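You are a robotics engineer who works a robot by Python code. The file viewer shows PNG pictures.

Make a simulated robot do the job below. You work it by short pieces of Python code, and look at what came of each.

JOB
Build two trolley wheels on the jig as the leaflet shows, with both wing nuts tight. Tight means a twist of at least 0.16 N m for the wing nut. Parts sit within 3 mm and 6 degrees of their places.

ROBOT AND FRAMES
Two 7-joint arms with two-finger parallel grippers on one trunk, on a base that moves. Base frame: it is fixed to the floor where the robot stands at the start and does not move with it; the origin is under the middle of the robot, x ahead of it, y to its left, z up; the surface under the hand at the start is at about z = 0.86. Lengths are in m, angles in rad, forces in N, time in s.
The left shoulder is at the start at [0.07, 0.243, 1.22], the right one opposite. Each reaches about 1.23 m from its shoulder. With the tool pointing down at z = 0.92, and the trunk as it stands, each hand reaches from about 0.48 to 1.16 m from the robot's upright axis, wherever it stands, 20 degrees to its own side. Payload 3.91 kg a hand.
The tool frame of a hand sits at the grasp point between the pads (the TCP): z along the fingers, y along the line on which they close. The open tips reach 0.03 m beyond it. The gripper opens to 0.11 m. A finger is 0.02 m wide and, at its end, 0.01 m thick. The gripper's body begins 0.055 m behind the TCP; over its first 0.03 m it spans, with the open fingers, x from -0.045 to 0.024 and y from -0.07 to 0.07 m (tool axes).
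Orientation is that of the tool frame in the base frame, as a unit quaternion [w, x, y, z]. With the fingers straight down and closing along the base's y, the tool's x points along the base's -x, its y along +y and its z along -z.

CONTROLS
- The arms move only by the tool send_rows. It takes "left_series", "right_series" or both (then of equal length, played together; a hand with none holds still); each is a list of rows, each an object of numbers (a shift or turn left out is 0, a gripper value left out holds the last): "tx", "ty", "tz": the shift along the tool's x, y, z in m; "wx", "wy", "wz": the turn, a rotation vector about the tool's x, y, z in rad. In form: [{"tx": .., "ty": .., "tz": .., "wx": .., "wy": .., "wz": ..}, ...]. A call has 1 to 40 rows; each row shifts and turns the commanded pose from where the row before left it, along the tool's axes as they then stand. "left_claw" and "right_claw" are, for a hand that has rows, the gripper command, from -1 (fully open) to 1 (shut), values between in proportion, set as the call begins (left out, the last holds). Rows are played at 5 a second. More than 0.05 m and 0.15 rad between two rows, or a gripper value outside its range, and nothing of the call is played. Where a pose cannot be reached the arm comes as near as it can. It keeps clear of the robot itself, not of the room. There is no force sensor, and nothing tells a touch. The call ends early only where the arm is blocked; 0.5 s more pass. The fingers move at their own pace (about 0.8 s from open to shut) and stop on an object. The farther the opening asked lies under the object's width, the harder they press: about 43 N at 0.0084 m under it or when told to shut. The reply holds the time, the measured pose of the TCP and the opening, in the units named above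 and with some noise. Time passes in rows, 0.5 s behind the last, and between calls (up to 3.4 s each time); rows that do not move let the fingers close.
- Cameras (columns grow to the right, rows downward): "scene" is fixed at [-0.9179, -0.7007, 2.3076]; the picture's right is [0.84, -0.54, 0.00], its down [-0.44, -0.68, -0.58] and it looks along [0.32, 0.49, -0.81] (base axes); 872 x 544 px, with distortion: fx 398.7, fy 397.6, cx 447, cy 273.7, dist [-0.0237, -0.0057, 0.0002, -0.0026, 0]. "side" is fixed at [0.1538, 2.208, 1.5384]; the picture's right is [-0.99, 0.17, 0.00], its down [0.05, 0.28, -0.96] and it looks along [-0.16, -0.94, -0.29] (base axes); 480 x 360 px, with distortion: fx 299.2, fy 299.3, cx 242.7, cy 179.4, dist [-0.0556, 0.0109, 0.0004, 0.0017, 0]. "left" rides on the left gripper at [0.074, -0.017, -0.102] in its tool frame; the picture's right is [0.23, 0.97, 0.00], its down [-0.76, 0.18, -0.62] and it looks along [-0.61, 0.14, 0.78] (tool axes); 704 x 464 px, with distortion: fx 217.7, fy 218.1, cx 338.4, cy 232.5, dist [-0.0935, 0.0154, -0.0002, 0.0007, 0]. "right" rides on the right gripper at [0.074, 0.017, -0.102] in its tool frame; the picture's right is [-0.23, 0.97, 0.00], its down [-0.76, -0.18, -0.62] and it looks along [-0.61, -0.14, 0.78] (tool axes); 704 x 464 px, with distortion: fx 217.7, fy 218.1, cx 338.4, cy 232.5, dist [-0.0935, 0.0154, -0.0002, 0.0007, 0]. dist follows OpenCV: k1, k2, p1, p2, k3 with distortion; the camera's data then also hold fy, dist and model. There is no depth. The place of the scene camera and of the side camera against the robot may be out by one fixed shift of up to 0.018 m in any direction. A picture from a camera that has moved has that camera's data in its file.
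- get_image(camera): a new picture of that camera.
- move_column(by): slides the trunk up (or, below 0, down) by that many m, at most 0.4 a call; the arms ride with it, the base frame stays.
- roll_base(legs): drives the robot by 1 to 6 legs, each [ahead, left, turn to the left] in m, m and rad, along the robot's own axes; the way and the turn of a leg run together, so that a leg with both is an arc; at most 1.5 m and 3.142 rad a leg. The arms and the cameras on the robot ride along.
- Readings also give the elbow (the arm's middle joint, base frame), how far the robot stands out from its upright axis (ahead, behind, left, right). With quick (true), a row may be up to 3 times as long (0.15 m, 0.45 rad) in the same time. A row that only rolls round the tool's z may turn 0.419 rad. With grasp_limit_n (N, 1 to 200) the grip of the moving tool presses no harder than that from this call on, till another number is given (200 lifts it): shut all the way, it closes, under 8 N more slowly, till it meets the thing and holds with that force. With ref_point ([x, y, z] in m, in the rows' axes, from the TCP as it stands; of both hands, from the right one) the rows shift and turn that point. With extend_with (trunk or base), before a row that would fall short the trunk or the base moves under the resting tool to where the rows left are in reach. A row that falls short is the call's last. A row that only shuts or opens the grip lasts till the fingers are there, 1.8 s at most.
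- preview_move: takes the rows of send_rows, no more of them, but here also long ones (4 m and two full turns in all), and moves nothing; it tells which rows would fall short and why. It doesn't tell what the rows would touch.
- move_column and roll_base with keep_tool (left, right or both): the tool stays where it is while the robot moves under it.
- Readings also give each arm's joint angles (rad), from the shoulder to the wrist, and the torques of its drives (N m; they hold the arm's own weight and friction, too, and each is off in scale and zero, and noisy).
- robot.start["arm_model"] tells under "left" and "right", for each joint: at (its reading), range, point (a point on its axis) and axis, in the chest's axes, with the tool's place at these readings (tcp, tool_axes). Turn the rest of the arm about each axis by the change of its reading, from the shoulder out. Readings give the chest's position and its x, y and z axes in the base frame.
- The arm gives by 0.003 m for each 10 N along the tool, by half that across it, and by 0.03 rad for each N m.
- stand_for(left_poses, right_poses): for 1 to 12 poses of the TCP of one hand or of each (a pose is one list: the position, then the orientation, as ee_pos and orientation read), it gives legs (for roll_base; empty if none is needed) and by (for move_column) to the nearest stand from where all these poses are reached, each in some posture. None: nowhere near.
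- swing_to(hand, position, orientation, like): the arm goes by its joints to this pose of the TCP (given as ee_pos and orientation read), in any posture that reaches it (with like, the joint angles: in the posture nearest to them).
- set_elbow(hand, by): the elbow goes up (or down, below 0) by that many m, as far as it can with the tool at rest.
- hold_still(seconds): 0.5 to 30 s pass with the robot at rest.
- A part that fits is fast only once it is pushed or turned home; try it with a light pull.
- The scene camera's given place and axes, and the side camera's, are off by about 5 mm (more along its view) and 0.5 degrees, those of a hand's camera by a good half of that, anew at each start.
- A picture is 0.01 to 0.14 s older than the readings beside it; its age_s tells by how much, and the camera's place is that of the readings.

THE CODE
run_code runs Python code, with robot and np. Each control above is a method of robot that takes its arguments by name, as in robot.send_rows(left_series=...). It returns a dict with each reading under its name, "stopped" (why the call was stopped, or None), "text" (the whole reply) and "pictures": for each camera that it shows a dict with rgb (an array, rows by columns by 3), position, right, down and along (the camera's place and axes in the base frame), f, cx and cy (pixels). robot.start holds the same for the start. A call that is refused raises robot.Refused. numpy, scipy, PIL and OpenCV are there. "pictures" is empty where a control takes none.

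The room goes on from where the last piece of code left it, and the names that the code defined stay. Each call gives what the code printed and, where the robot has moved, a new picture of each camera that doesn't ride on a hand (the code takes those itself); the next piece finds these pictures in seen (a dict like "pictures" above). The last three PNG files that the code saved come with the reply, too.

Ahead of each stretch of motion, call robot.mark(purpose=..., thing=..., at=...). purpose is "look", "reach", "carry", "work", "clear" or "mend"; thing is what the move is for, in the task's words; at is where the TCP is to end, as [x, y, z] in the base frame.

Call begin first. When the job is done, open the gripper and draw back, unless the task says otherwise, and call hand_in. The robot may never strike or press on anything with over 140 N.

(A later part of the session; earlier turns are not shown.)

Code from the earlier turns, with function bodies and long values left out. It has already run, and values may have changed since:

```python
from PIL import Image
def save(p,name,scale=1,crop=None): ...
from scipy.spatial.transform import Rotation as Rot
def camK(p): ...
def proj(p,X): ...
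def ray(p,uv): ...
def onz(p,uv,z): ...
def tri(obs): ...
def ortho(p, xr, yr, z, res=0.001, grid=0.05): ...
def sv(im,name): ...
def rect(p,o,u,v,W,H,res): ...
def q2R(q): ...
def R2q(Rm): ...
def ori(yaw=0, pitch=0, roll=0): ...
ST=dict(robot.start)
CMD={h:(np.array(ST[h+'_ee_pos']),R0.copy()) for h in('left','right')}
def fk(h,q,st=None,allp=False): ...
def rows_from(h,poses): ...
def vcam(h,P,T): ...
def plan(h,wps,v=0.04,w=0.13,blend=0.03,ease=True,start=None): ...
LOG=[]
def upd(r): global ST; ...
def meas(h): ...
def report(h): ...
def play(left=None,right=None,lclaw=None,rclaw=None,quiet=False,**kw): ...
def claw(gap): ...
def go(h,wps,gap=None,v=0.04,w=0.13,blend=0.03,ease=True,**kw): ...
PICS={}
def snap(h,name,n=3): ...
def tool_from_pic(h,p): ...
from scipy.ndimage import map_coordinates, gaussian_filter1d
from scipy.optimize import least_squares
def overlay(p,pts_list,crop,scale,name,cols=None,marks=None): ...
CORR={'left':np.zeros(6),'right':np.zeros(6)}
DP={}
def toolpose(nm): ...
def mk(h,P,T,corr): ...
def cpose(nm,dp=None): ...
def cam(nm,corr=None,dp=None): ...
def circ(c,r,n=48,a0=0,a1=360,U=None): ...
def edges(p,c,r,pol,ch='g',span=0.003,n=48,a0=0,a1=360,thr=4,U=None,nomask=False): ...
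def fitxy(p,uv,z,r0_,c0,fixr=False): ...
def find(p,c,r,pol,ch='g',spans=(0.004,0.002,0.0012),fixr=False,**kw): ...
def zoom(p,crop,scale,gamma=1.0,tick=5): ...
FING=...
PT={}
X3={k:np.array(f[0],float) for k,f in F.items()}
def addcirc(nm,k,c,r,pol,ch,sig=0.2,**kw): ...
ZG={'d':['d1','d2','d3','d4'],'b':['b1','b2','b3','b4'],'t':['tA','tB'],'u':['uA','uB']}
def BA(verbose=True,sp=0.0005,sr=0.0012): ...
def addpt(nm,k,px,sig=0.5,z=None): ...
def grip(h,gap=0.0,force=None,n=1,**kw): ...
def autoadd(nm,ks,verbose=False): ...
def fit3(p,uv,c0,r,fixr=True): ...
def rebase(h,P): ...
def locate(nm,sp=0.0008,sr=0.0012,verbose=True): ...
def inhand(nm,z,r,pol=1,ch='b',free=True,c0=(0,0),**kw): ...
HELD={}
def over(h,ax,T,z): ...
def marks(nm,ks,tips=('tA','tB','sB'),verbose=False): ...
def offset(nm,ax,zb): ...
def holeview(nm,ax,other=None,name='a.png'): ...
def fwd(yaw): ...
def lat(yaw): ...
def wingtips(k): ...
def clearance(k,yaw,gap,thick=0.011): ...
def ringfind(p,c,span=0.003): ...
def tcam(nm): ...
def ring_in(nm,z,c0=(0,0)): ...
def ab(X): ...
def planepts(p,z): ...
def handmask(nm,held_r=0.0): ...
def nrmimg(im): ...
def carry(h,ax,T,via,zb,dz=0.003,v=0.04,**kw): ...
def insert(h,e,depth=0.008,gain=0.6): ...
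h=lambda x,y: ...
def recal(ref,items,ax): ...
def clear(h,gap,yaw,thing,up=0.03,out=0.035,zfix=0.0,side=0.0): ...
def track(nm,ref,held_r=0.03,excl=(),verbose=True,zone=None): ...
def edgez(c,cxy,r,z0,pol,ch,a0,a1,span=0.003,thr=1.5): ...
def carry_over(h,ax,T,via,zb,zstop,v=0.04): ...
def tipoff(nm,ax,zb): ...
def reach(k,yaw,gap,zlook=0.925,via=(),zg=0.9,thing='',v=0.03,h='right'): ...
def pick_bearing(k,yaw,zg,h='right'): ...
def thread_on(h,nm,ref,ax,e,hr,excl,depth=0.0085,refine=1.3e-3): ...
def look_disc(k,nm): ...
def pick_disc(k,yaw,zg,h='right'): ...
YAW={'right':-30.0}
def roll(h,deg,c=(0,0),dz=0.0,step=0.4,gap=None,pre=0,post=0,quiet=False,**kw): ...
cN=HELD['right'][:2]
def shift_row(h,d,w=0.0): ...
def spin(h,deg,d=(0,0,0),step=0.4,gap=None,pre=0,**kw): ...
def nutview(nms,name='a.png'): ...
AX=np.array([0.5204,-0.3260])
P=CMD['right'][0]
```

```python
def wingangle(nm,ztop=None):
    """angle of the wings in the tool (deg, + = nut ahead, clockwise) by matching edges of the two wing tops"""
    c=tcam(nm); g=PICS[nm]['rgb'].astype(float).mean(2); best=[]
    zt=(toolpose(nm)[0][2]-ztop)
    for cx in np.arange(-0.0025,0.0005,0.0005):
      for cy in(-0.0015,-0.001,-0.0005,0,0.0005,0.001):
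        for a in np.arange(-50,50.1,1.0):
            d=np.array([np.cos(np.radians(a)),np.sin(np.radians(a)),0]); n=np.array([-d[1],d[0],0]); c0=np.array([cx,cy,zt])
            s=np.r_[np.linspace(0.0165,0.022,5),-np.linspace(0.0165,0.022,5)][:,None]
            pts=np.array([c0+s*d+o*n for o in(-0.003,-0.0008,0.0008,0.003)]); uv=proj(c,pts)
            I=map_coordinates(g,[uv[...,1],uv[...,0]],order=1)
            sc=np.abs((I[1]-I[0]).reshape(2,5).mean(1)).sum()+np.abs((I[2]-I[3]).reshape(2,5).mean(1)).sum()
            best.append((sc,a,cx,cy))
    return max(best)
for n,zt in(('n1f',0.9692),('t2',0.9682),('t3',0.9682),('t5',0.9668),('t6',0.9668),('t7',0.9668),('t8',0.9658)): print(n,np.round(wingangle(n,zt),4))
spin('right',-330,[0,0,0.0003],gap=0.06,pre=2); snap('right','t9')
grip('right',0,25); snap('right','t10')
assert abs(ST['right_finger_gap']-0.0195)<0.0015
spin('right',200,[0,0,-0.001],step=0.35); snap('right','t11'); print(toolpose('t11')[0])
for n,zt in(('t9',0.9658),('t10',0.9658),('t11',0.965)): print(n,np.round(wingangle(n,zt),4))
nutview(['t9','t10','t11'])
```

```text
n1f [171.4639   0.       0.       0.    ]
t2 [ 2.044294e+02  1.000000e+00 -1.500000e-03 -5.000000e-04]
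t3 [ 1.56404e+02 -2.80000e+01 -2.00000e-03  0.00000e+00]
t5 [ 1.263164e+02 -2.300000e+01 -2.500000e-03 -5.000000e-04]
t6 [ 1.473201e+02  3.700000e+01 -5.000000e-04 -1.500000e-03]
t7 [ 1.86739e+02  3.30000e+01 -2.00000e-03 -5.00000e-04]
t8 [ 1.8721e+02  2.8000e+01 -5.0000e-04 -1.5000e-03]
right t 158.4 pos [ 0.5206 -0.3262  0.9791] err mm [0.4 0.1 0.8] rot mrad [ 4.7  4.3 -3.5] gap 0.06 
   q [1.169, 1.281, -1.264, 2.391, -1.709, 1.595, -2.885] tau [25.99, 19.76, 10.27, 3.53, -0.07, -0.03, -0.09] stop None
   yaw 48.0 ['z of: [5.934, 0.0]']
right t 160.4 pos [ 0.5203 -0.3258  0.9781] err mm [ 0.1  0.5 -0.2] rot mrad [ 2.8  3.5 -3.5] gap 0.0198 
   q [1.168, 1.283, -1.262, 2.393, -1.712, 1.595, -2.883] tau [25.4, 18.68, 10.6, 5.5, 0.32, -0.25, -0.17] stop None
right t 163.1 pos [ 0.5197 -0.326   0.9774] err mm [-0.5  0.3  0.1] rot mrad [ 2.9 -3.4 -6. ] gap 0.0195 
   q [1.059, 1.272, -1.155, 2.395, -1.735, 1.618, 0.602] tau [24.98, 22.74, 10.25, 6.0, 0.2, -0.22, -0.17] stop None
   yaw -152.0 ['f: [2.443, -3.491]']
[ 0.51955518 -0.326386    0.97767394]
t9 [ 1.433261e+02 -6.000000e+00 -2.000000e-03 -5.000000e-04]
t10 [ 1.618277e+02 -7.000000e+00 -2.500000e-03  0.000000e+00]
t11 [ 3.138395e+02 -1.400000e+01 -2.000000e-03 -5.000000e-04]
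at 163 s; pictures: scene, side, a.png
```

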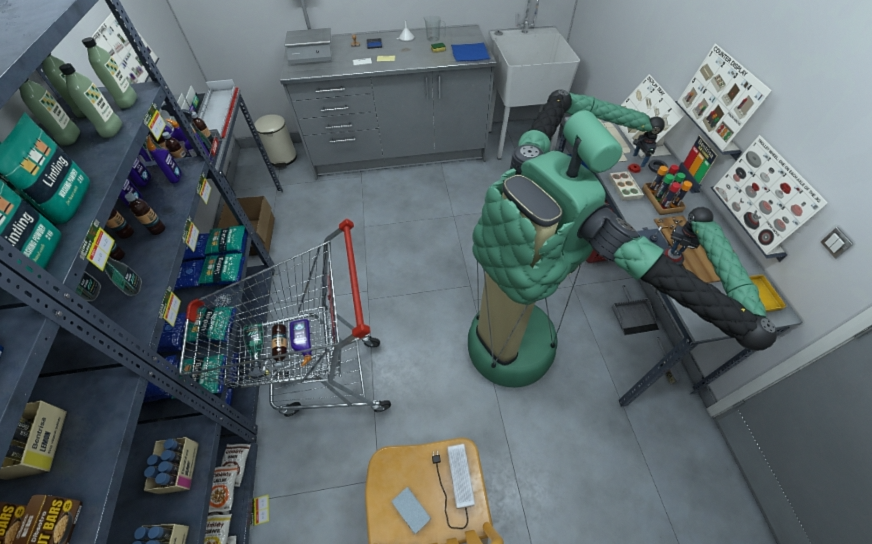

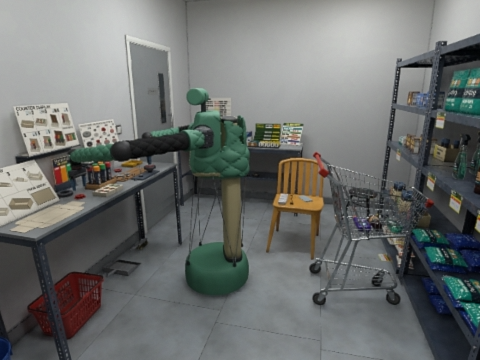

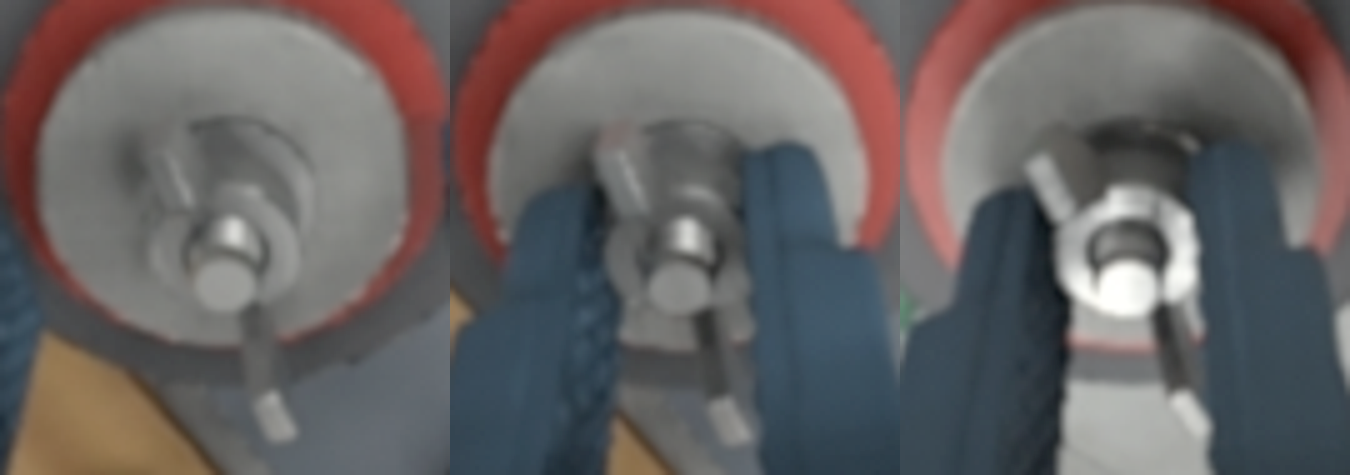

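```python
spin('right',130,[0,0,-0.0005],step=0.3); snap('right','t12'); print(toolpose('t12')[0],np.round(wingangle('t12',0.9645),4))
nutview(['t11','t12'])
```

```text
right t 165.2 pos [ 0.5201 -0.3256  0.9769] err mm [-0.1  0.7  0.1] rot mrad [-0.3 -2.8 -3.1] gap 0.0188 
   q [1.021, 1.264, -1.103, 2.395, -1.737, 1.642, 2.871] tau [25.53, 22.34, 10.76, 5.47, 0.45, -0.1, -0.33] stop None
   yaw -282.0 ['of: [0.175, -5.76]']
[ 0.52012335 -0.32551236  0.9770105 ] [ 1.421574e+02 -1.700000e+01 -2.000000e-03 -1.500000e-03]
at 165 s; pictures: scene, side, a.png
```

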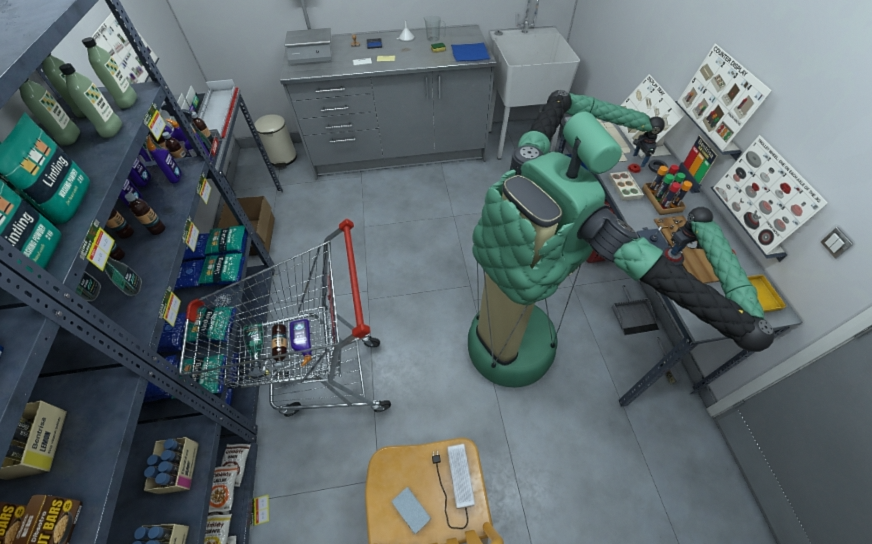

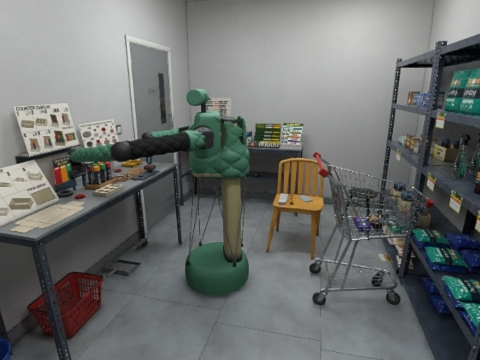

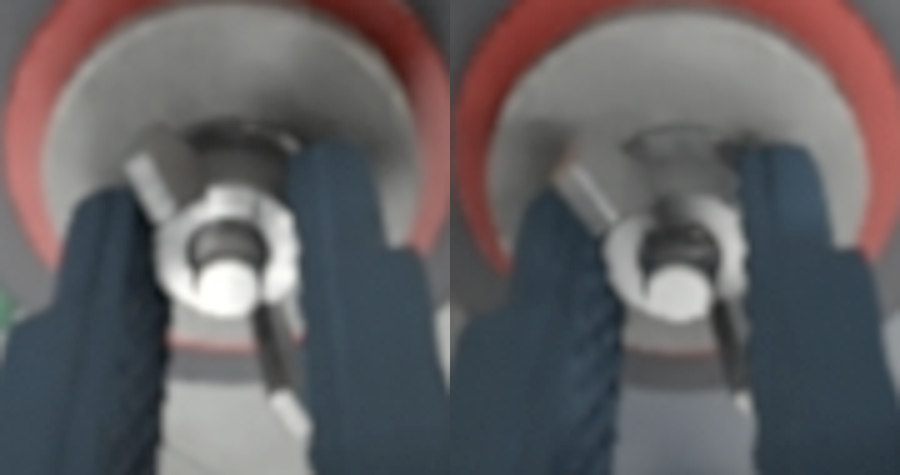

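```python
spin('right',-222,[0,0,0.0003],gap=0.06,pre=2); snap('right','t13')
grip('right',0,25); snap('right','t14'); a0=wingangle('t14',0.9645)[1]; print('wings',a0)
assert abs(ST['right_finger_gap']-0.0195)<0.0015
def zerr(h): return Rot.from_matrix(meas(h)[1]@CMD[h][1].T).as_rotvec()[2]
names=['t13','t14']
for i in range(4):
    spin('right',55,[0,0,-0.0003] if i%2==0 else [0,0,0],step=0.25); n='t15_%d'%i; snap('right',n); names.append(n)
    a=wingangle(n,0.964)[1]; print('   wings',a,'lag mrad',round(zerr('right')*1e3,1),'tau7',ST['right_joint torques'][6])
    if zerr('right')>0.006 or ST['right_joint torques'][6]>0.15 or a<a0-12: break
    a0=a
nutview(names[-4:])
```

```text
right t 168.6 pos [ 0.5211 -0.3272  0.9759] err mm [ 0.9 -0.9 -1.2] rot mrad [1.  1.7 2.7] gap 0.0603 
   q [1.117, 1.278, -1.215, 2.391, -1.724, 1.604, -1.011] tau [24.68, 20.32, 10.45, 3.64, -0.18, -0.05, 0.03] stop None
   yaw -60.0 ['of: [4.014, -1.92]']
right t 170.4 pos [ 0.5212 -0.3273  0.9757] err mm [ 1.  -1.  -1.4] rot mrad [ 3.7  2.5 -4.5] gap 0.019 
   q [1.114, 1.278, -1.213, 2.389, -1.721, 1.602, -1.005] tau [26.07, 22.76, 11.15, 3.12, -0.2, -0.02, -0.06] stop None
wings 21.0
right t 171.9 pos [ 0.5206 -0.3273  0.9755] err mm [ 0.4 -1.  -1.3] rot mrad [ 6.1  1.5 -5.6] gap 0.0188 
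   q [1.084, 1.276, -1.187, 2.391, -1.73, 1.607, -0.045] tau [28.26, 23.53, 11.57, 3.49, -0.21, 0.22, -0.12] stop None
   yaw -115.0 ['f: [2.967, -2.967]']
   wings 33.0 lag mrad -5.6 tau7 -0.12
right t 173.4 pos [ 0.5193 -0.3261  0.9742] err mm [-0.9  0.2 -2.6] rot mrad [2.  0.2 1.7] gap 0.0188 
   q [1.04, 1.271, -1.136, 2.393, -1.737, 1.623, 0.909] tau [26.3, 24.49, 11.03, 5.93, 0.32, -0.07, -0.25] stop None
   yaw -170.0 ['of: [2.094, -3.84]']
   wings 26.0 lag mrad 1.7 tau7 -0.25
right t 174.9 pos [ 0.5195 -0.3256  0.974 ] err mm [-0.7  0.7 -2.5] rot mrad [ 3.4  2.9 -6.8] gap 0.0188 
   q [1.018, 1.265, -1.124, 2.389, -1.745, 1.625, 1.874] tau [27.56, 27.06, 11.03, 4.92, -0.17, 0.07, -0.04] stop None
   yaw -225.0 ['f: [1.047, -4.887]']
   wings 22.0 lag mrad -6.8 tau7 -0.04
right t 176.3 pos [ 0.5211 -0.3256  0.9736] err mm [ 0.9  0.7 -2.9] rot mrad [7.2 0.8 0.4] gap 0.0188 
   q [0.983, 1.262, -1.089, 2.389, -1.754, 1.627, 2.822] tau [27.32, 29.27, 11.05, 4.04, -0.05, 1.05, -0.05] stop None
   yaw -280.0 ['of: [0.175, -5.76]']
   wings 21.0 lag mrad 0.4 tau7 -0.05
at 176 s; pictures: scene, side, a.png
```

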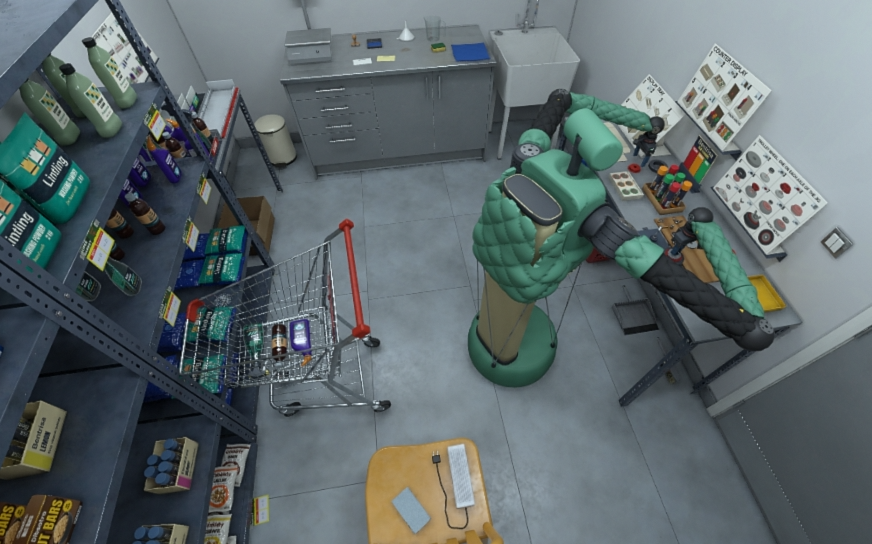

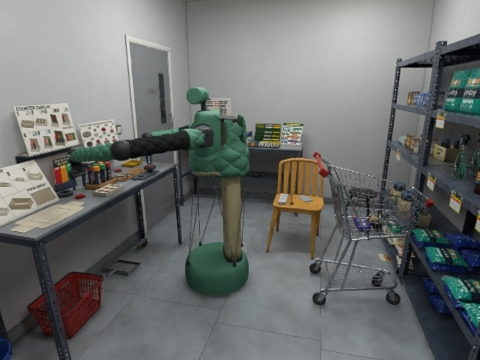

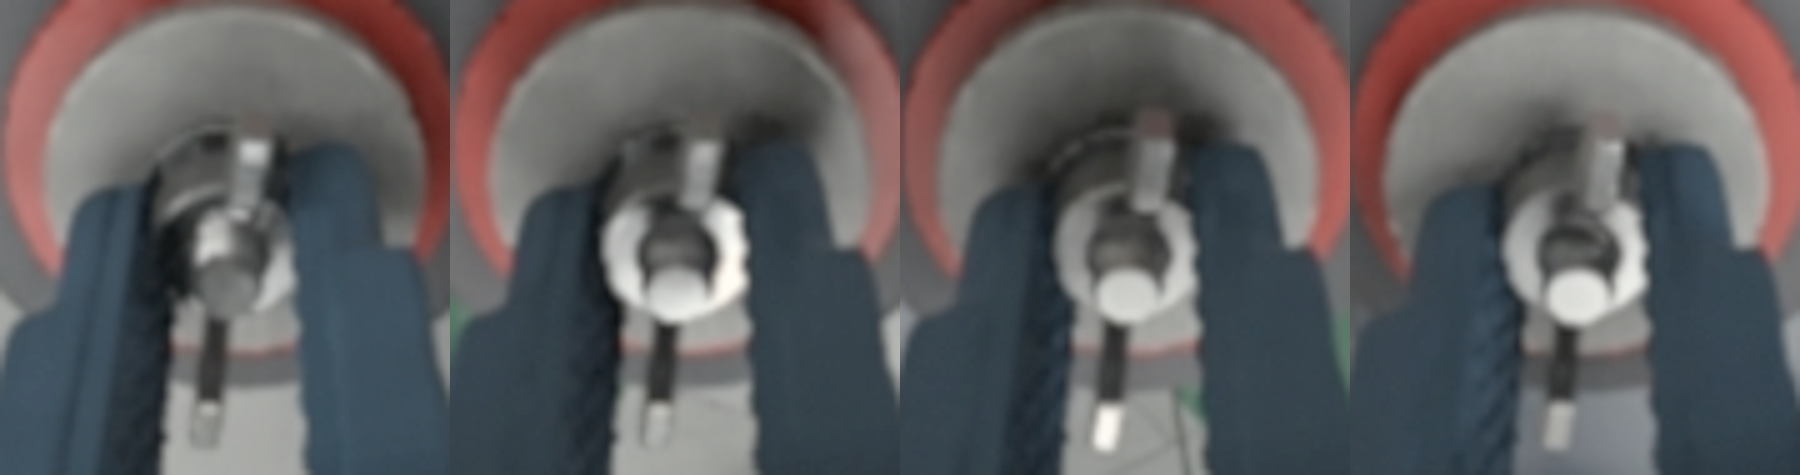

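```python
def nutdepth(nm,ax='tB'):
    c=cam(nm,dp=np.zeros(6)); P,T_=toolpose(nm); x0=P+T_@np.array([-0.0012,-0.0004,0]); x0[2]=0.9612
    o=find(c,x0,0.004,1,'g',spans=(0.0015,0.001,0.0008),n=32,nomask=True,thr=2,fixr=True)
    o1=find(c,[*o['c'][:2],0.9365],0.028,1,'b',n=72,spans=(0.003,0.002,0.0012))
    best=None
    yaw=np.degrees(np.arctan2(-T_[1,0],-T_[0,0])); g=c['rgb'].astype(float).mean(2); sc=[]
    zs=np.arange(0.944,0.958,0.0002)
    for z in zs:
        I=[]
        for r in(0.0045,0.0065,0.0090,0.0112):
            uv=proj(c,circ([*o['c'][:2],z],r,24,yaw+100,yaw+260)); I.append(map_coordinates(g,[uv[:,1],uv[:,0]],order=1))
        sc.append(np.sort(I[1]-I[0])[4:-2].mean()+np.sort(I[2]-I[3])[4:-2].mean())
    z=zs[int(np.argmax(sc))]
    f3=fit3(c,o1['uv'],o1['c'],0.028)[0]
    print(nm,'hand z %.4f'%P[2],'tip',np.round(o['c'][:2],4),o['n'],'nut top %.4f'%z,'score %.0f'%max(sc),'disc z %.4f'%f3[2]); return z
for n in('t1','t2','t5','t8','t11','t12','t15_1','t15_2','t15_3'): nutdepth(n)
sv(np.hstack([zoom(PICS[n],(310,165,360,235),7,0.7,tick=10) for n in('t2','t5','t8','t12','t15_3')]),'a.png')
sv(np.hstack([zoom(PICS[n],(300,165,370,245),6,0.9,tick=10) for n in('t3','t6','t9','t13')]),'b.png')
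```

```text
t1 hand z 0.9812 tip [ 0.5194 -0.3263] 18 nut top 0.9564 score 237 disc z 0.9383
t2 hand z 0.9808 tip [ 0.5208 -0.3244] 17 nut top 0.9556 score 189 disc z 0.9376
t5 hand z 0.9800 tip [ 0.5212 -0.325 ] 18 nut top 0.9544 score 135 disc z 0.9377
t8 hand z 0.9783 tip [ 0.5213 -0.3248] 26 nut top 0.9528 score 131 disc z 0.9371
t11 hand z 0.9777 tip [ 0.5185 -0.3264] 29 nut top 0.9520 score 186 disc z 0.9386
t12 hand z 0.9770 tip [ 0.5208 -0.3243] 28 nut top 0.9520 score 103 disc z 0.9375
t15_1 hand z 0.9756 tip [ 0.5188 -0.3259] 21 nut top 0.9516 score 158 disc z 0.9366
t15_2 hand z 0.9753 tip [ 0.5194 -0.3253] 27 nut top 0.9492 score 100 disc z 0.9361
t15_3 hand z 0.9751 tip [ 0.5211 -0.3248] 28 nut top 0.9508 score 120 disc z 0.9370
at 176 s; pictures: a.png, b.png
```

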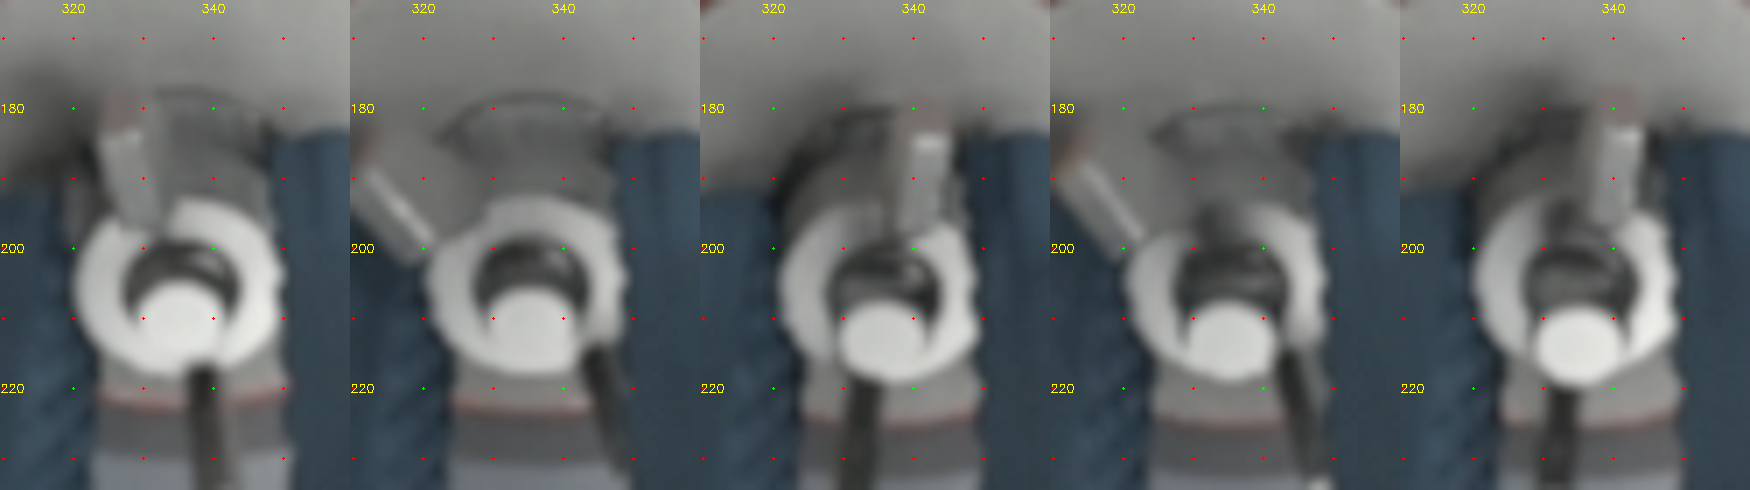

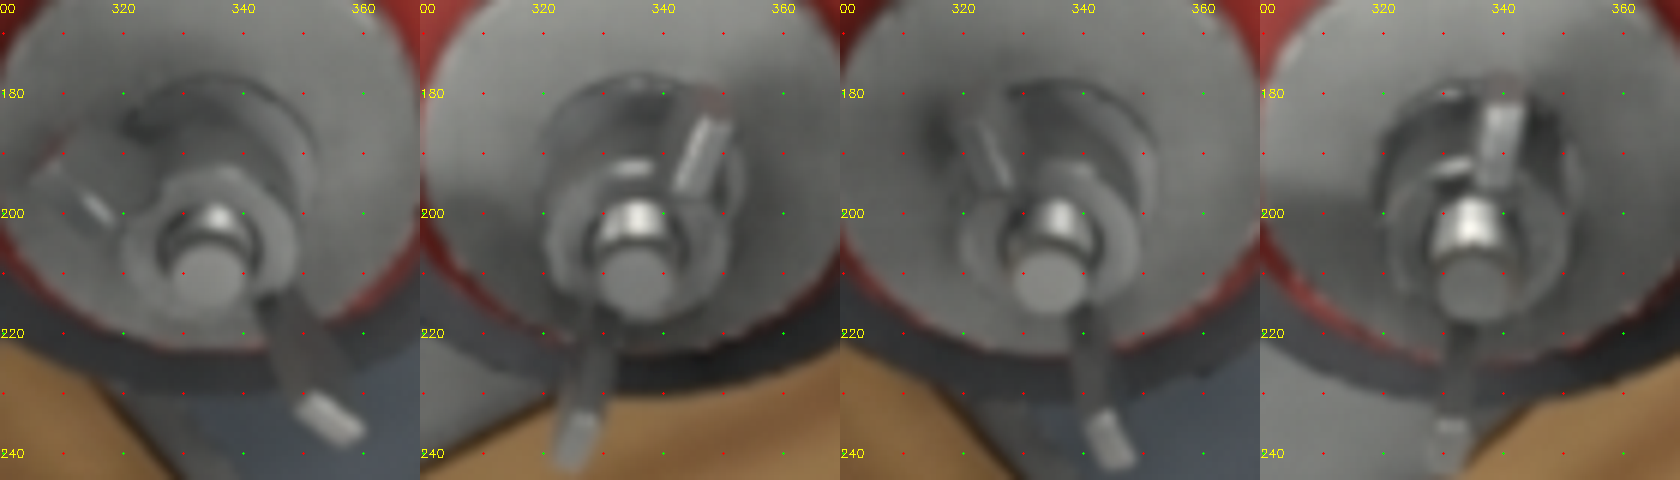

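```python
spin('right',-184,[0,0,0.0003],gap=0.06,pre=2); snap('right','t16')
grip('right',0,25); snap('right','t17'); a0=wingangle('t17',0.9635)[1]; print('wings',a0)
assert abs(ST['right_finger_gap']-0.0195)<0.0015
names=['t16','t17']
for i in range(4):
    spin('right',46,[0,0,-0.0003] if i%2==0 else [0,0,0],step=0.22); n='t18_%d'%i; snap('right',n); names.append(n)
    a=wingangle(n,0.963)[1]; print('   wings',a,'lag mrad',round(zerr('right')*1e3,1),'tau7',ST['right_joint torques'][6])
    if zerr('right')>0.007 or ST['right_joint torques'][6]>0.15 or a<a0-12: break
    a0=a
nutview(names[-4:])
```

```text
right t 179.7 pos [ 0.5206 -0.3257  0.9768] err mm [ 0.4  0.6 -0. ] rot mrad [ 0.   0.  -2.8] gap 0.0599 
   q [1.058, 1.269, -1.166, 2.393, -1.745, 1.616, -0.375] tau [26.63, 24.0, 10.62, 4.2, -0.1, -0.17, -0.07] stop None
   yaw -96.0 ['f: [3.316, -2.618]']
right t 181.6 pos [ 0.5204 -0.3269  0.9772] err mm [ 0.2 -0.6  0.4] rot mrad [ 0.  0. -0.] gap 0.0188 
   q [1.056, 1.271, -1.164, 2.391, -1.742, 1.613, -0.38] tau [25.29, 22.89, 10.34, 6.21, 0.34, 0.26, -0.14] stop None
wings 29.0
right t 183.0 pos [ 0.5202 -0.327   0.977 ] err mm [ 0.  -0.7  0.5] rot mrad [ 4.5 -6.9  3. ] gap 0.0186 
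   q [1.061, 1.276, -1.161, 2.395, -1.738, 1.611, 0.419] tau [22.45, 25.43, 9.1, 5.46, 0.22, 0.79, -0.17] stop None
   yaw -142.0 ['f: [2.618, -3.316]']
   wings 28.0 lag mrad 3.0 tau7 -0.17
right t 184.5 pos [ 0.5189 -0.3268  0.9776] err mm [-1.3 -0.5  1.1] rot mrad [2.1 1.9 5.6] gap 0.0188 
   q [1.051, 1.269, -1.145, 2.393, -1.733, 1.625, 1.22] tau [25.98, 24.99, 11.0, 3.4, -0.2, 0.09, 0.23] stop None
   yaw -188.0 ['f: [1.745, -4.189]']
   wings 18.0 lag mrad 5.6 tau7 0.23
at 184 s; pictures: scene, side, a.png
```

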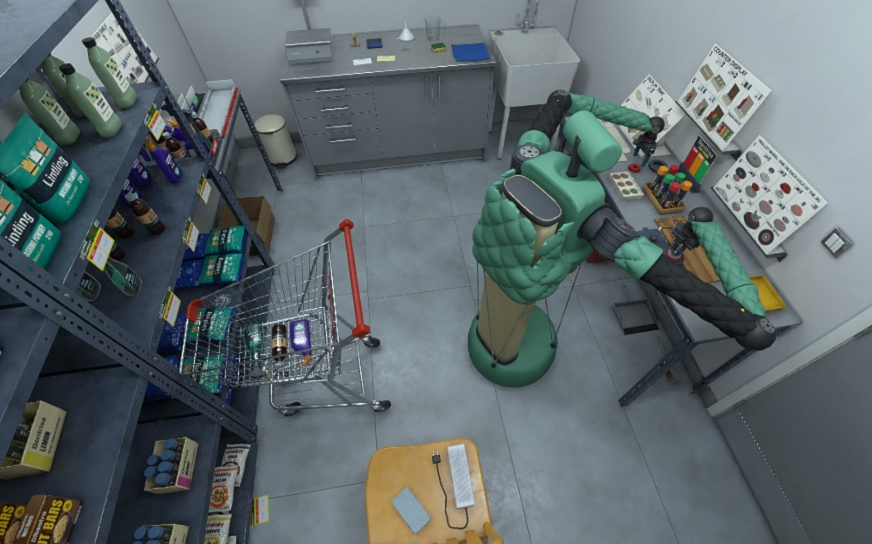

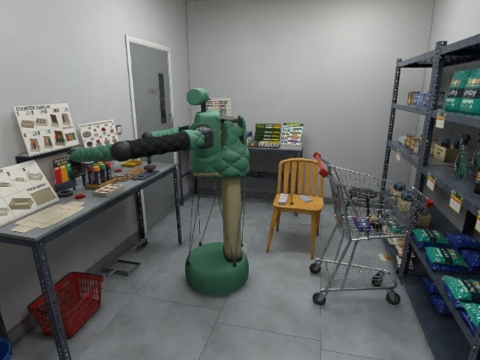

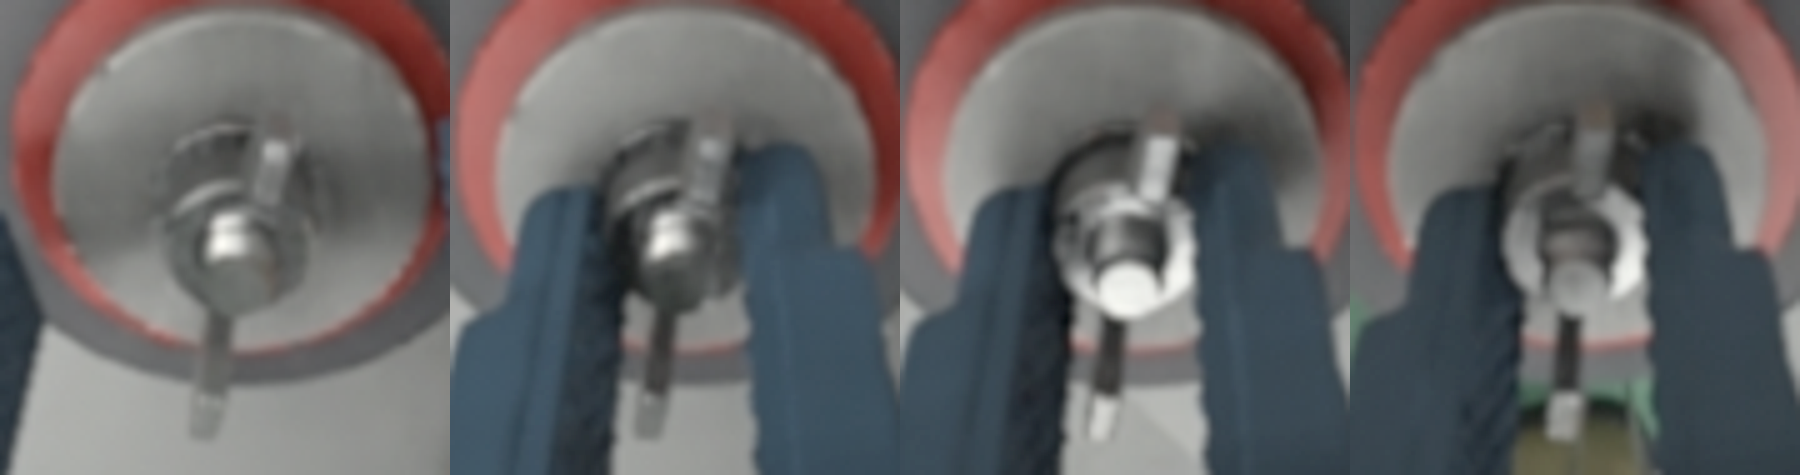

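```python
t7=[r['right_joint torques'][6] for r in LOG[:-1]]; print('zero of the wrist torque',np.mean(t7),np.std(t7))
spin('right',15,step=0.14); snap('right','t19'); print('   wings',wingangle('t19',0.963)[1],'lag mrad',round(zerr('right')*1e3,1))
nutview(['t18_0','t18_1','t19'])
```

```text
zero of the wrist torque -0.11361904761904762 0.07773120730806361
right t 185.3 pos [ 0.5191 -0.3268  0.9777] err mm [-1.1 -0.5  1.2] rot mrad [ 1.6 -2.4  7. ] gap 0.0196 
   q [1.038, 1.269, -1.131, 2.395, -1.737, 1.625, 1.478] tau [26.25, 24.01, 10.42, 4.45, -0.03, 0.16, 0.21] stop None
   yaw -203.0 ['f: [1.396, -4.363]']
   wings 9.0 lag mrad 7.0
at 185 s; pictures: scene, side, a.png
```

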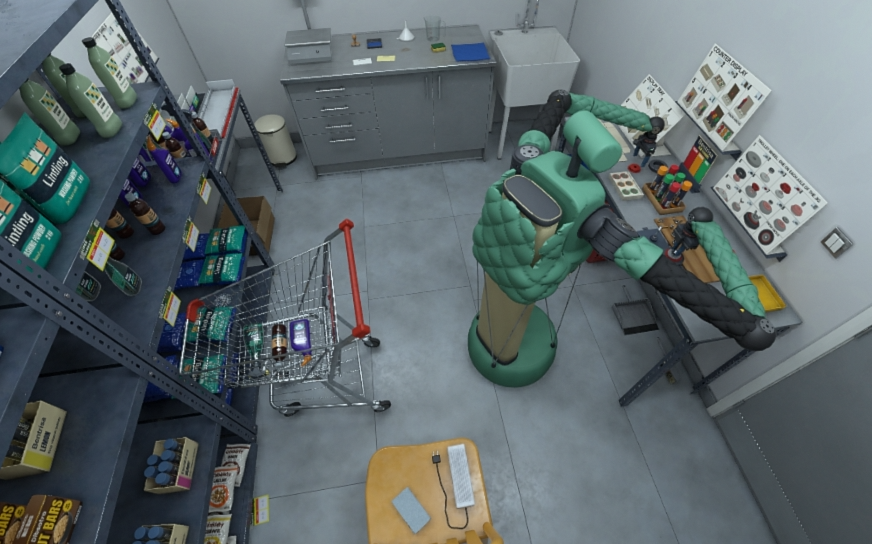

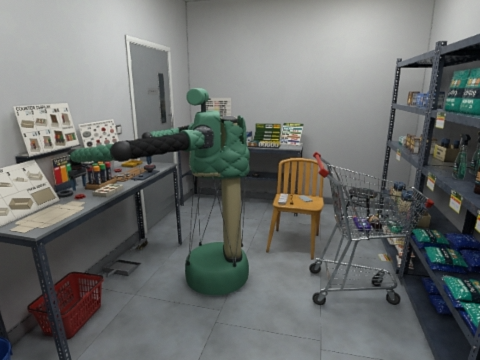

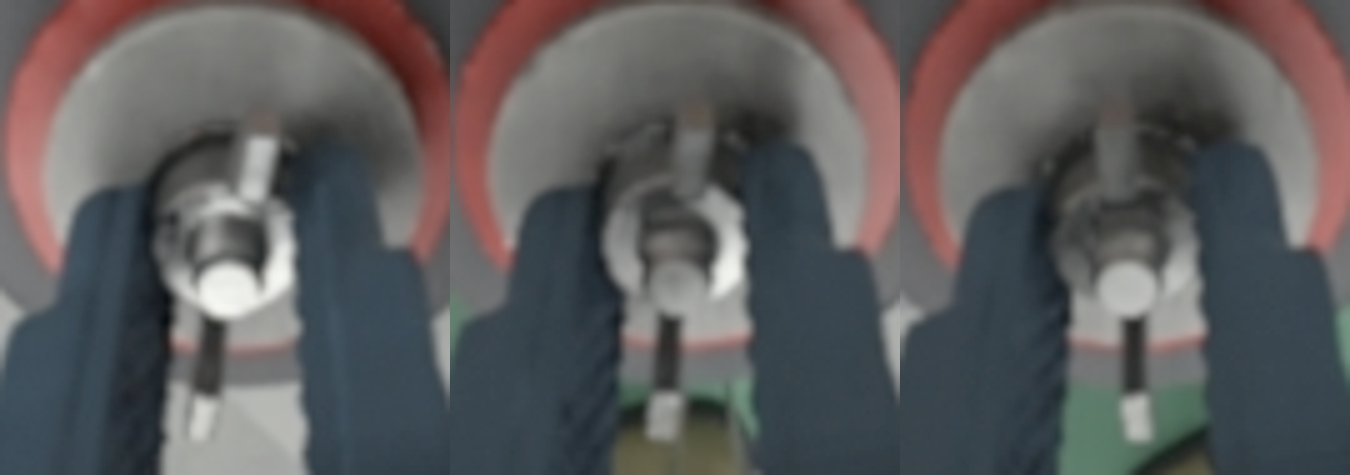

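```python
spin('right',15,step=0.14,gap=0,pre=1,grasp_limit_n=35); snap('right','t20'); print('   wings',wingangle('t20',0.963)[1],'lag mrad',round(zerr('right')*1e3,1))
nutview(['t19','t20'])
for k in('d1','d2'): print(k,[(y,int(1e3*clearance(k,y,0.070)[0])) for y in range(-210,31,10)])
```

```text
right t 186.5 pos [ 0.5201 -0.3255  0.9772] err mm [-0.1  0.8  0.7] rot mrad [-1.9  0.7 -3. ] gap 0.0198 
   q [1.028, 1.262, -1.119, 2.391, -1.738, 1.641, 1.751] tau [25.87, 21.32, 10.06, 5.39, 0.01, -0.37, -0.06] stop None
   yaw -218.0 ['f: [1.222, -4.712]']
   wings -6.0 lag mrad -3.0
d1 [(-210, -4), (-200, -5), (-190, -2), (-180, 2), (-170, 10), (-160, 16), (-150, 15), (-140, 8), (-130, 3), (-120, 3), (-110, 3), (-100, 2), (-90, 4), (-80, 10), (-70, 4), (-60, -1), (-50, -5), (-40, -5), (-30, -4), (-20, -5), (-10, -2), (0, 2), (10, 10), (20, 16), (30, 15)]
d2 [(-210, -4), (-200, -5), (-190, -2), (-180, 2), (-170, 10), (-160, 17), (-150, 12), (-140, 10), (-130, 11), (-120, 10), (-110, 11), (-100, 15), (-90, 19), (-80, 11), (-70, 4), (-60, -1), (-50, -5), (-40, -5), (-30, -4), (-20, -5), (-10, -2), (0, 2), (10, 10), (20, 17), (30, 12)]
at 187 s; pictures: scene, side, a.png
```

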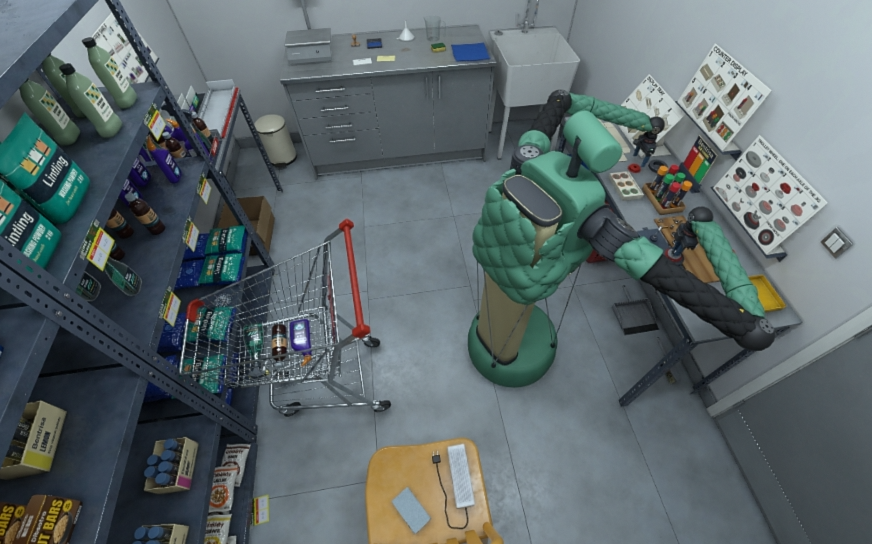

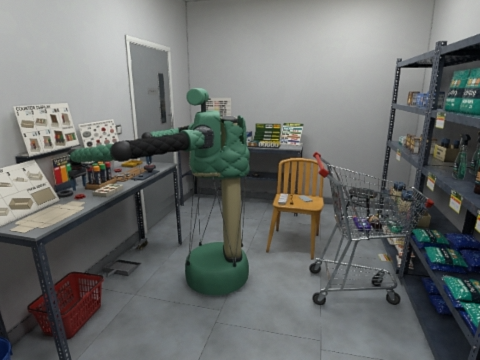

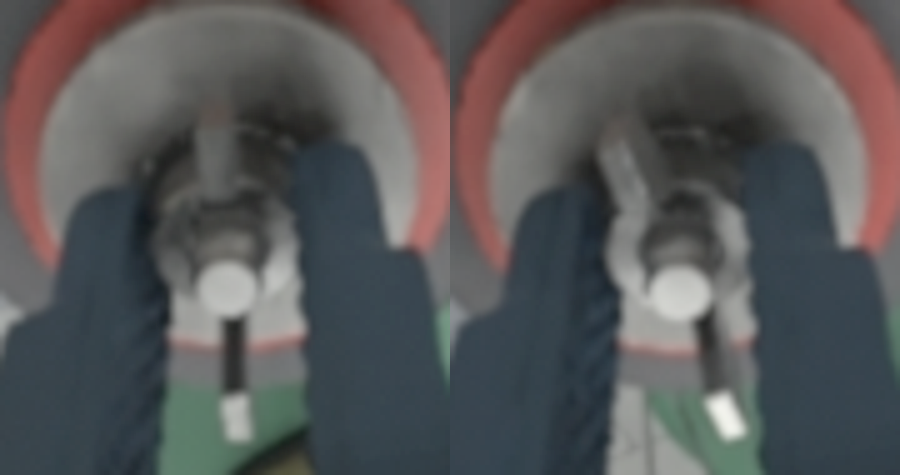

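```python
spin('right',14,step=0.13,pre=1); snap('right','t21'); print('   wings',wingangle('t21',0.963)[1],'lag mrad',round(zerr('right')*1e3,1))
nutview(['t20','t21'])
```

```text
right t 187.8 pos [ 0.5197 -0.3252  0.9771] err mm [-0.5  1.1  0.6] rot mrad [ 0.9  1.8 -0.9] gap 0.0187 
   q [1.014, 1.262, -1.105, 2.389, -1.735, 1.641, 1.991] tau [26.15, 21.76, 10.15, 3.8, -0.23, -0.76, 0.03] stop None
   yaw -232.0 ['f: [1.047, -4.887]']
   wings -17.0 lag mrad -0.9
at 188 s; pictures: scene, side, a.png
```

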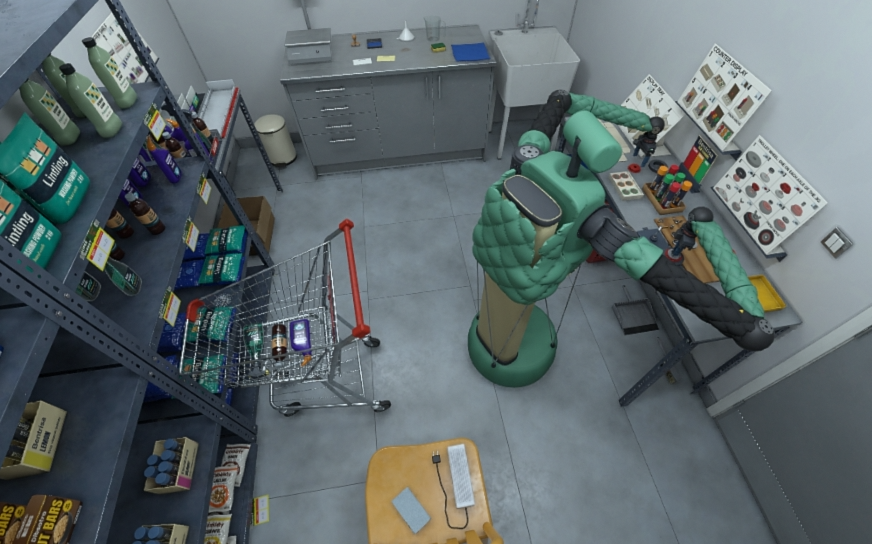

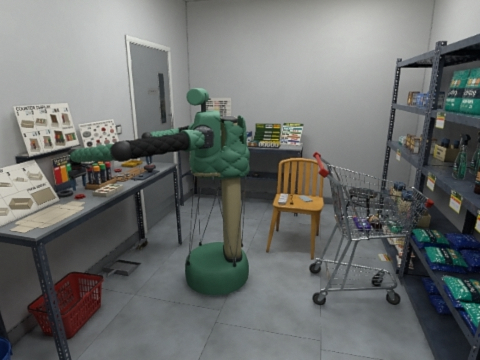

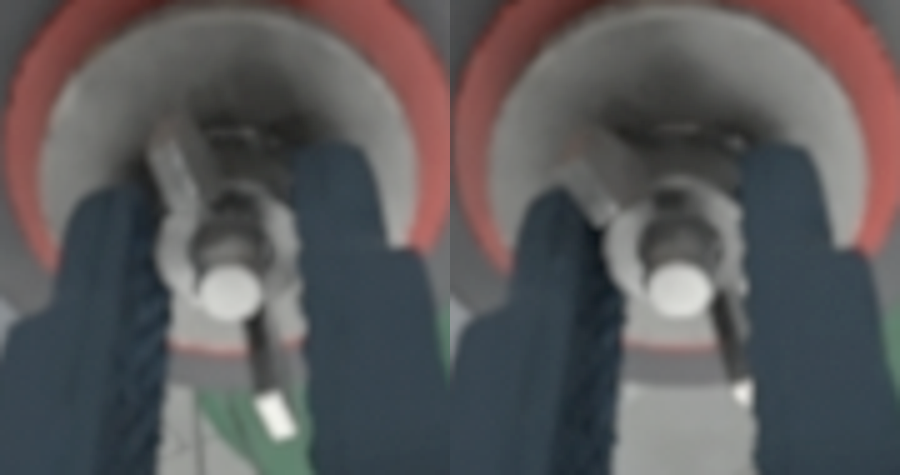

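```python
import copy
OLD=copy.deepcopy((CORR,DP,X3,PT))
for nm in('m7','y4','y7','u4','u5','u6','u7','b3f','b3g','d3g','d3f','w1h','t3','t6','t9','t13','t16','t8','t11','t12','t15_2','t15_3','t18_0','t19','t20','t21'):
    c=cam(nm,dp=np.zeros(6)); P,T_=toolpose(nm); x0=X3['tB'].copy()
    if nm[0]=='t': x0=P+T_@np.array([-0.0012,-0.0004,0]); x0[2]=0.9612
    o=find(c,x0,0.004,1,'b',spans=(0.0015,0.001,0.0008),n=32,nomask=True,thr=2,fixr=True)
    if o and o['n']>=22 and o['rms']<0.00013: PT[nm,'tB']=(proj(c,o['c']),0.25); DP[nm]=np.zeros(6)
for nm,k in(('b3a','b3'),('b3a','b2'),('b3a','b1'),('b3b','b3'),('b3b','b2'),('k1','b4'),('k1','b3'),('p1a','b3'),('p1a','b2'),('p1a','b1'),('w1e','b1'),('w1e','b2'),('n1d','b1'),('n1d','b2'),('m7','b2'),('u7','b2'),('n1a','b2'),('d3a','b2')):
    c=cam(nm,dp=np.zeros(6)); q=proj(c,X3[k])
    if 20<q[0]<684 and 20<q[1]<245:
        o=ringfind(c,X3[k])
        if o and o['n']>=40 and o['rms']<0.00015: PT[nm,k]=(proj(c,o['c']),0.2); DP[nm]=np.zeros(6)
for nm in('n1a','n1b'):
    c=cam(nm); o=find(c,X3['n1'],0.010,1,'b',spans=(0.003,0.0015,0.001),n=48); PT[nm,'n1']=(proj(c,o['c']),0.3)
FPAR=np.array([0.0,0.0,0.0])  # tip length, half gap, half width
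def BA2(sp=0.0007,sr=0.0012,verbose=True):
    global FPAR
    from scipy.sparse import lil_matrix
    names=sorted({n for n,k in PT}); ks=sorted({k for n,k in PT})
    x0=np.r_[CORR['right'],CORR['left'],FPAR,np.concatenate([DP.get(n,np.zeros(6)) for n in names]),np.concatenate([X3[k] for k in ks])]
    TP={n:toolpose(n) for n in names}; byn={n:[k for m,k in PT if m==n] for n in names}; N=len(names)
    def unpack(x): return {'right':x[:6],'left':x[6:12]},x[12:15],{n:x[15+6*i:21+6*i] for i,n in enumerate(names)},{k:x[15+6*N+3*i:18+6*N+3*i] for i,k in enumerate(ks)}
    def f(x,show=False):
        C,Fp,D,X=unpack(x); r=[Fp/np.array([0.003,0.002,0.001])]
        for h in C: r+=[C[h][:3]/0.003,C[h][3:]/0.005]
        for n in names:
            r+=[D[n][:3]/sp,D[n][3:]/sr]; h=PICS[n]['hand']; P,T_=TP[n]
            c=mk(h,P+D[n][:3],Rot.from_rotvec(D[n][3:]).as_matrix()@T_,C[h])
            e=proj(c,np.array([X[k] for k in byn[n]]))-np.array([PT[n,k][0] for k in byn[n]]); s=np.array([PT[n,k][1] for k in byn[n]])
            r.append((e/s[:,None]).ravel())
        for h in C:
            c=mk(h,np.zeros(3),np.eye(3),C[h]); Q=np.array([a[1] for a in FING if a[0]==h]); fin=np.abs(Q[:,1])>0.005
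            Q2=Q.copy(); Q2[fin]+=np.c_[np.sign(Q[fin,0])*Fp[2],np.sign(Q[fin,1])*Fp[1],np.full(fin.sum(),Fp[0])]
            e=proj(c,Q2)-np.array([a[2] for a in FING if a[0]==h]); e[~fin,1]=0; r.append(e.ravel()/0.4)
            if show: print(h,'corr',np.round(C[h]*1e3,2),'finger res',np.round(e,1).tolist())
        for g in ZG.values():
            z=np.array([X[k][2] for k in g if k in X])
            if len(z)>1: r.append((z-z.mean())/0.0002)
        r.append(np.concatenate([(X[k]-X3[k])/0.01 for k in ks]))
        return np.concatenate(r)
    s=least_squares(f,x0,x_scale=1e-3,loss='soft_l1',f_scale=2.0,max_nfev=8)
    C,FPAR,D,X=unpack(s.x); CORR.update(C); DP.update(D); X3.update(X)
    if verbose:
        f(s.x,True); print('finger par',FPAR*1e3,'rms dp mm',np.round(np.array(list(D.values())).std(0)*1e3,2))
        for k in ks: print(k,np.round(X[k],4),np.round((X[k]-OLD[2][k])*1e3,1) if k in OLD[2] else '')
BA2()
```

```text
right corr [ 2.14  2.09 -0.06  1.94 -5.5  -8.86] finger res [[-0.0, 0.5], [0.3, 0.4], [0.1, -0.0], [-0.1, -0.9], [0.1, 0.5], [0.2, 0.1], [-0.0, -0.2], [0.6, 0.0]]
left corr [-3.34  1.03  6.43  1.7  -4.21  0.81] finger res [[0.2, -0.0], [-0.2, 0.1], [0.4, -0.2], [-0.4, 0.0]]
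finger par [ 1.26113932  0.64645794 -0.57173711] rms dp mm [0.5  0.47 0.35 0.24 0.39 0.37]
b1 [ 0.6879 -0.2298  0.8746] [-0.1  0.2  0.2]
b2 [ 0.6521 -0.2663  0.8748] [-0.4  0.1  0.2]
b3 [ 0.6413 -0.3142  0.8746] [-0.4  0.2  0.1]
b4 [ 0.573  -0.4502  0.8746] [-0.4  0.1  0. ]
c1 [ 0.5342 -0.4721  0.8636] [-0.5  0.1  0. ]
c2 [ 0.6928 -0.1035  0.8636] [-0.2  0.1  0. ]
c3 [ 0.682  -0.5352  0.8636] [-0.2  0.   0. ]
d1 [ 0.7478 -0.2541  0.8729] [-0.2  0.2  0.1]
d2 [ 0.709  -0.3115  0.8728] [-0.2  0.2  0. ]
d3 [ 0.6873 -0.3939  0.8729] [-0.3  0.2  0. ]
d4 [ 0.6424 -0.4515  0.8728] [-0.3  0.1  0. ]
d4b [ 0.6731 -0.4655  0.8729] [-0.3  0.1  0. ]
l1 [ 0.7021 -0.0128  0.8742] [-0.2  0.2 -0. ]
l2 [0.9121 0.2174 0.8742] [-0.3  0.1 -0. ]
n1 [ 0.6435 -0.3652  0.8754] [-0.2  0.   0.4]
n2 [ 0.7652 -0.1824  0.8753] [-0.3  0.   0.4]
p1 [ 0.6165 -0.3489  0.88  ] [-0.3  0.2  0.1]
p2 [ 0.7134 -0.192   0.88  ] [-0.2  0.2  0.1]
sB [ 0.4907 -0.3949  0.8641] [-0.4  0.3 -0.2]
tA [ 0.578  -0.1938  0.962 ] [-0.2  0.7  0.8]
tB [ 0.521  -0.3263  0.962 ] [-0.4  0.5  0.8]
uA [ 0.8113 -0.4413  0.8734] [ 0.3  0.2 -0.9]
uB [ 0.5474 -0.5923  0.8733] [-0.6 -0.3 -1. ]
w1 [ 0.6865 -0.1725  0.8764] [-0.2  0.2  0.1]
w2 [ 0.7026 -0.1355  0.8765] [-0.2  0.1  0.1]
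yB [ 0.4126 -0.5973  0.8801] [-0.5  0.2  0.2]
at 188 s; pictures: none, as the robot has not moved
```

```python
X3['tA'][2]=X3['tB'][2]=0.9616
P,T=CMD['right']
robot.mark(purpose='clear',thing='wing nut on the right wheel',at=(P+[0,0,0.035]).tolist())
grip('right',0.071,force=25); p=snap('right','t22'); print('wings',wingangle('t22',0.963)[1]); a=zoom(p,(270,135,400,265),6,0.8,tick=0)
robot.mark(purpose='reach',thing='first disc for the left wheel',at=[*X3['d2'][:2],0.8995])
T=ori(-130)
go('right',[(P+[0,0,0.045],ori(-226)),((0.66,-0.315,1.0),ori(-150)),((*X3['d2'][:2],0.955),T),((*X3['d2'][:2],0.922),T)],v=0.03,w=0.14,blend=[0.02,0.04,0.02])
look_disc('d2','d2a'); b=np.array(Image.open('a.png')); sv(a,'b.png')
```

```text
right t 188.8 pos [ 0.5216 -0.3247  0.9769] err mm [1.4 1.6 0.4] rot mrad [-0.9  2.7 -1.8] gap 0.0711 
   q [1.016, 1.26, -1.105, 2.391, -1.737, 1.642, 1.995] tau [25.0, 23.8, 10.41, 4.03, -0.09, -0.15, -0.13] stop None
wings -20.0
right t 192.4 pos [ 0.7092 -0.3117  0.9219] err mm [ 0.2 -0.2 -0.1] rot mrad [ 1.1  7.1 -1.7] gap 0.0711 
   q [1.086, 0.998, -1.169, 1.963, -1.819, 1.651, 0.031] tau [38.58, 19.92, 12.43, 6.64, -0.07, -0.14, -0.07] stop None
[ 0.708623   -0.3117134   0.92298654] disc off [-1.03 -0.27  0.  ] 0.027695462644666997 0.00012486834434675376 38
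at 192 s; pictures: scene, side, a.png, b.png
```

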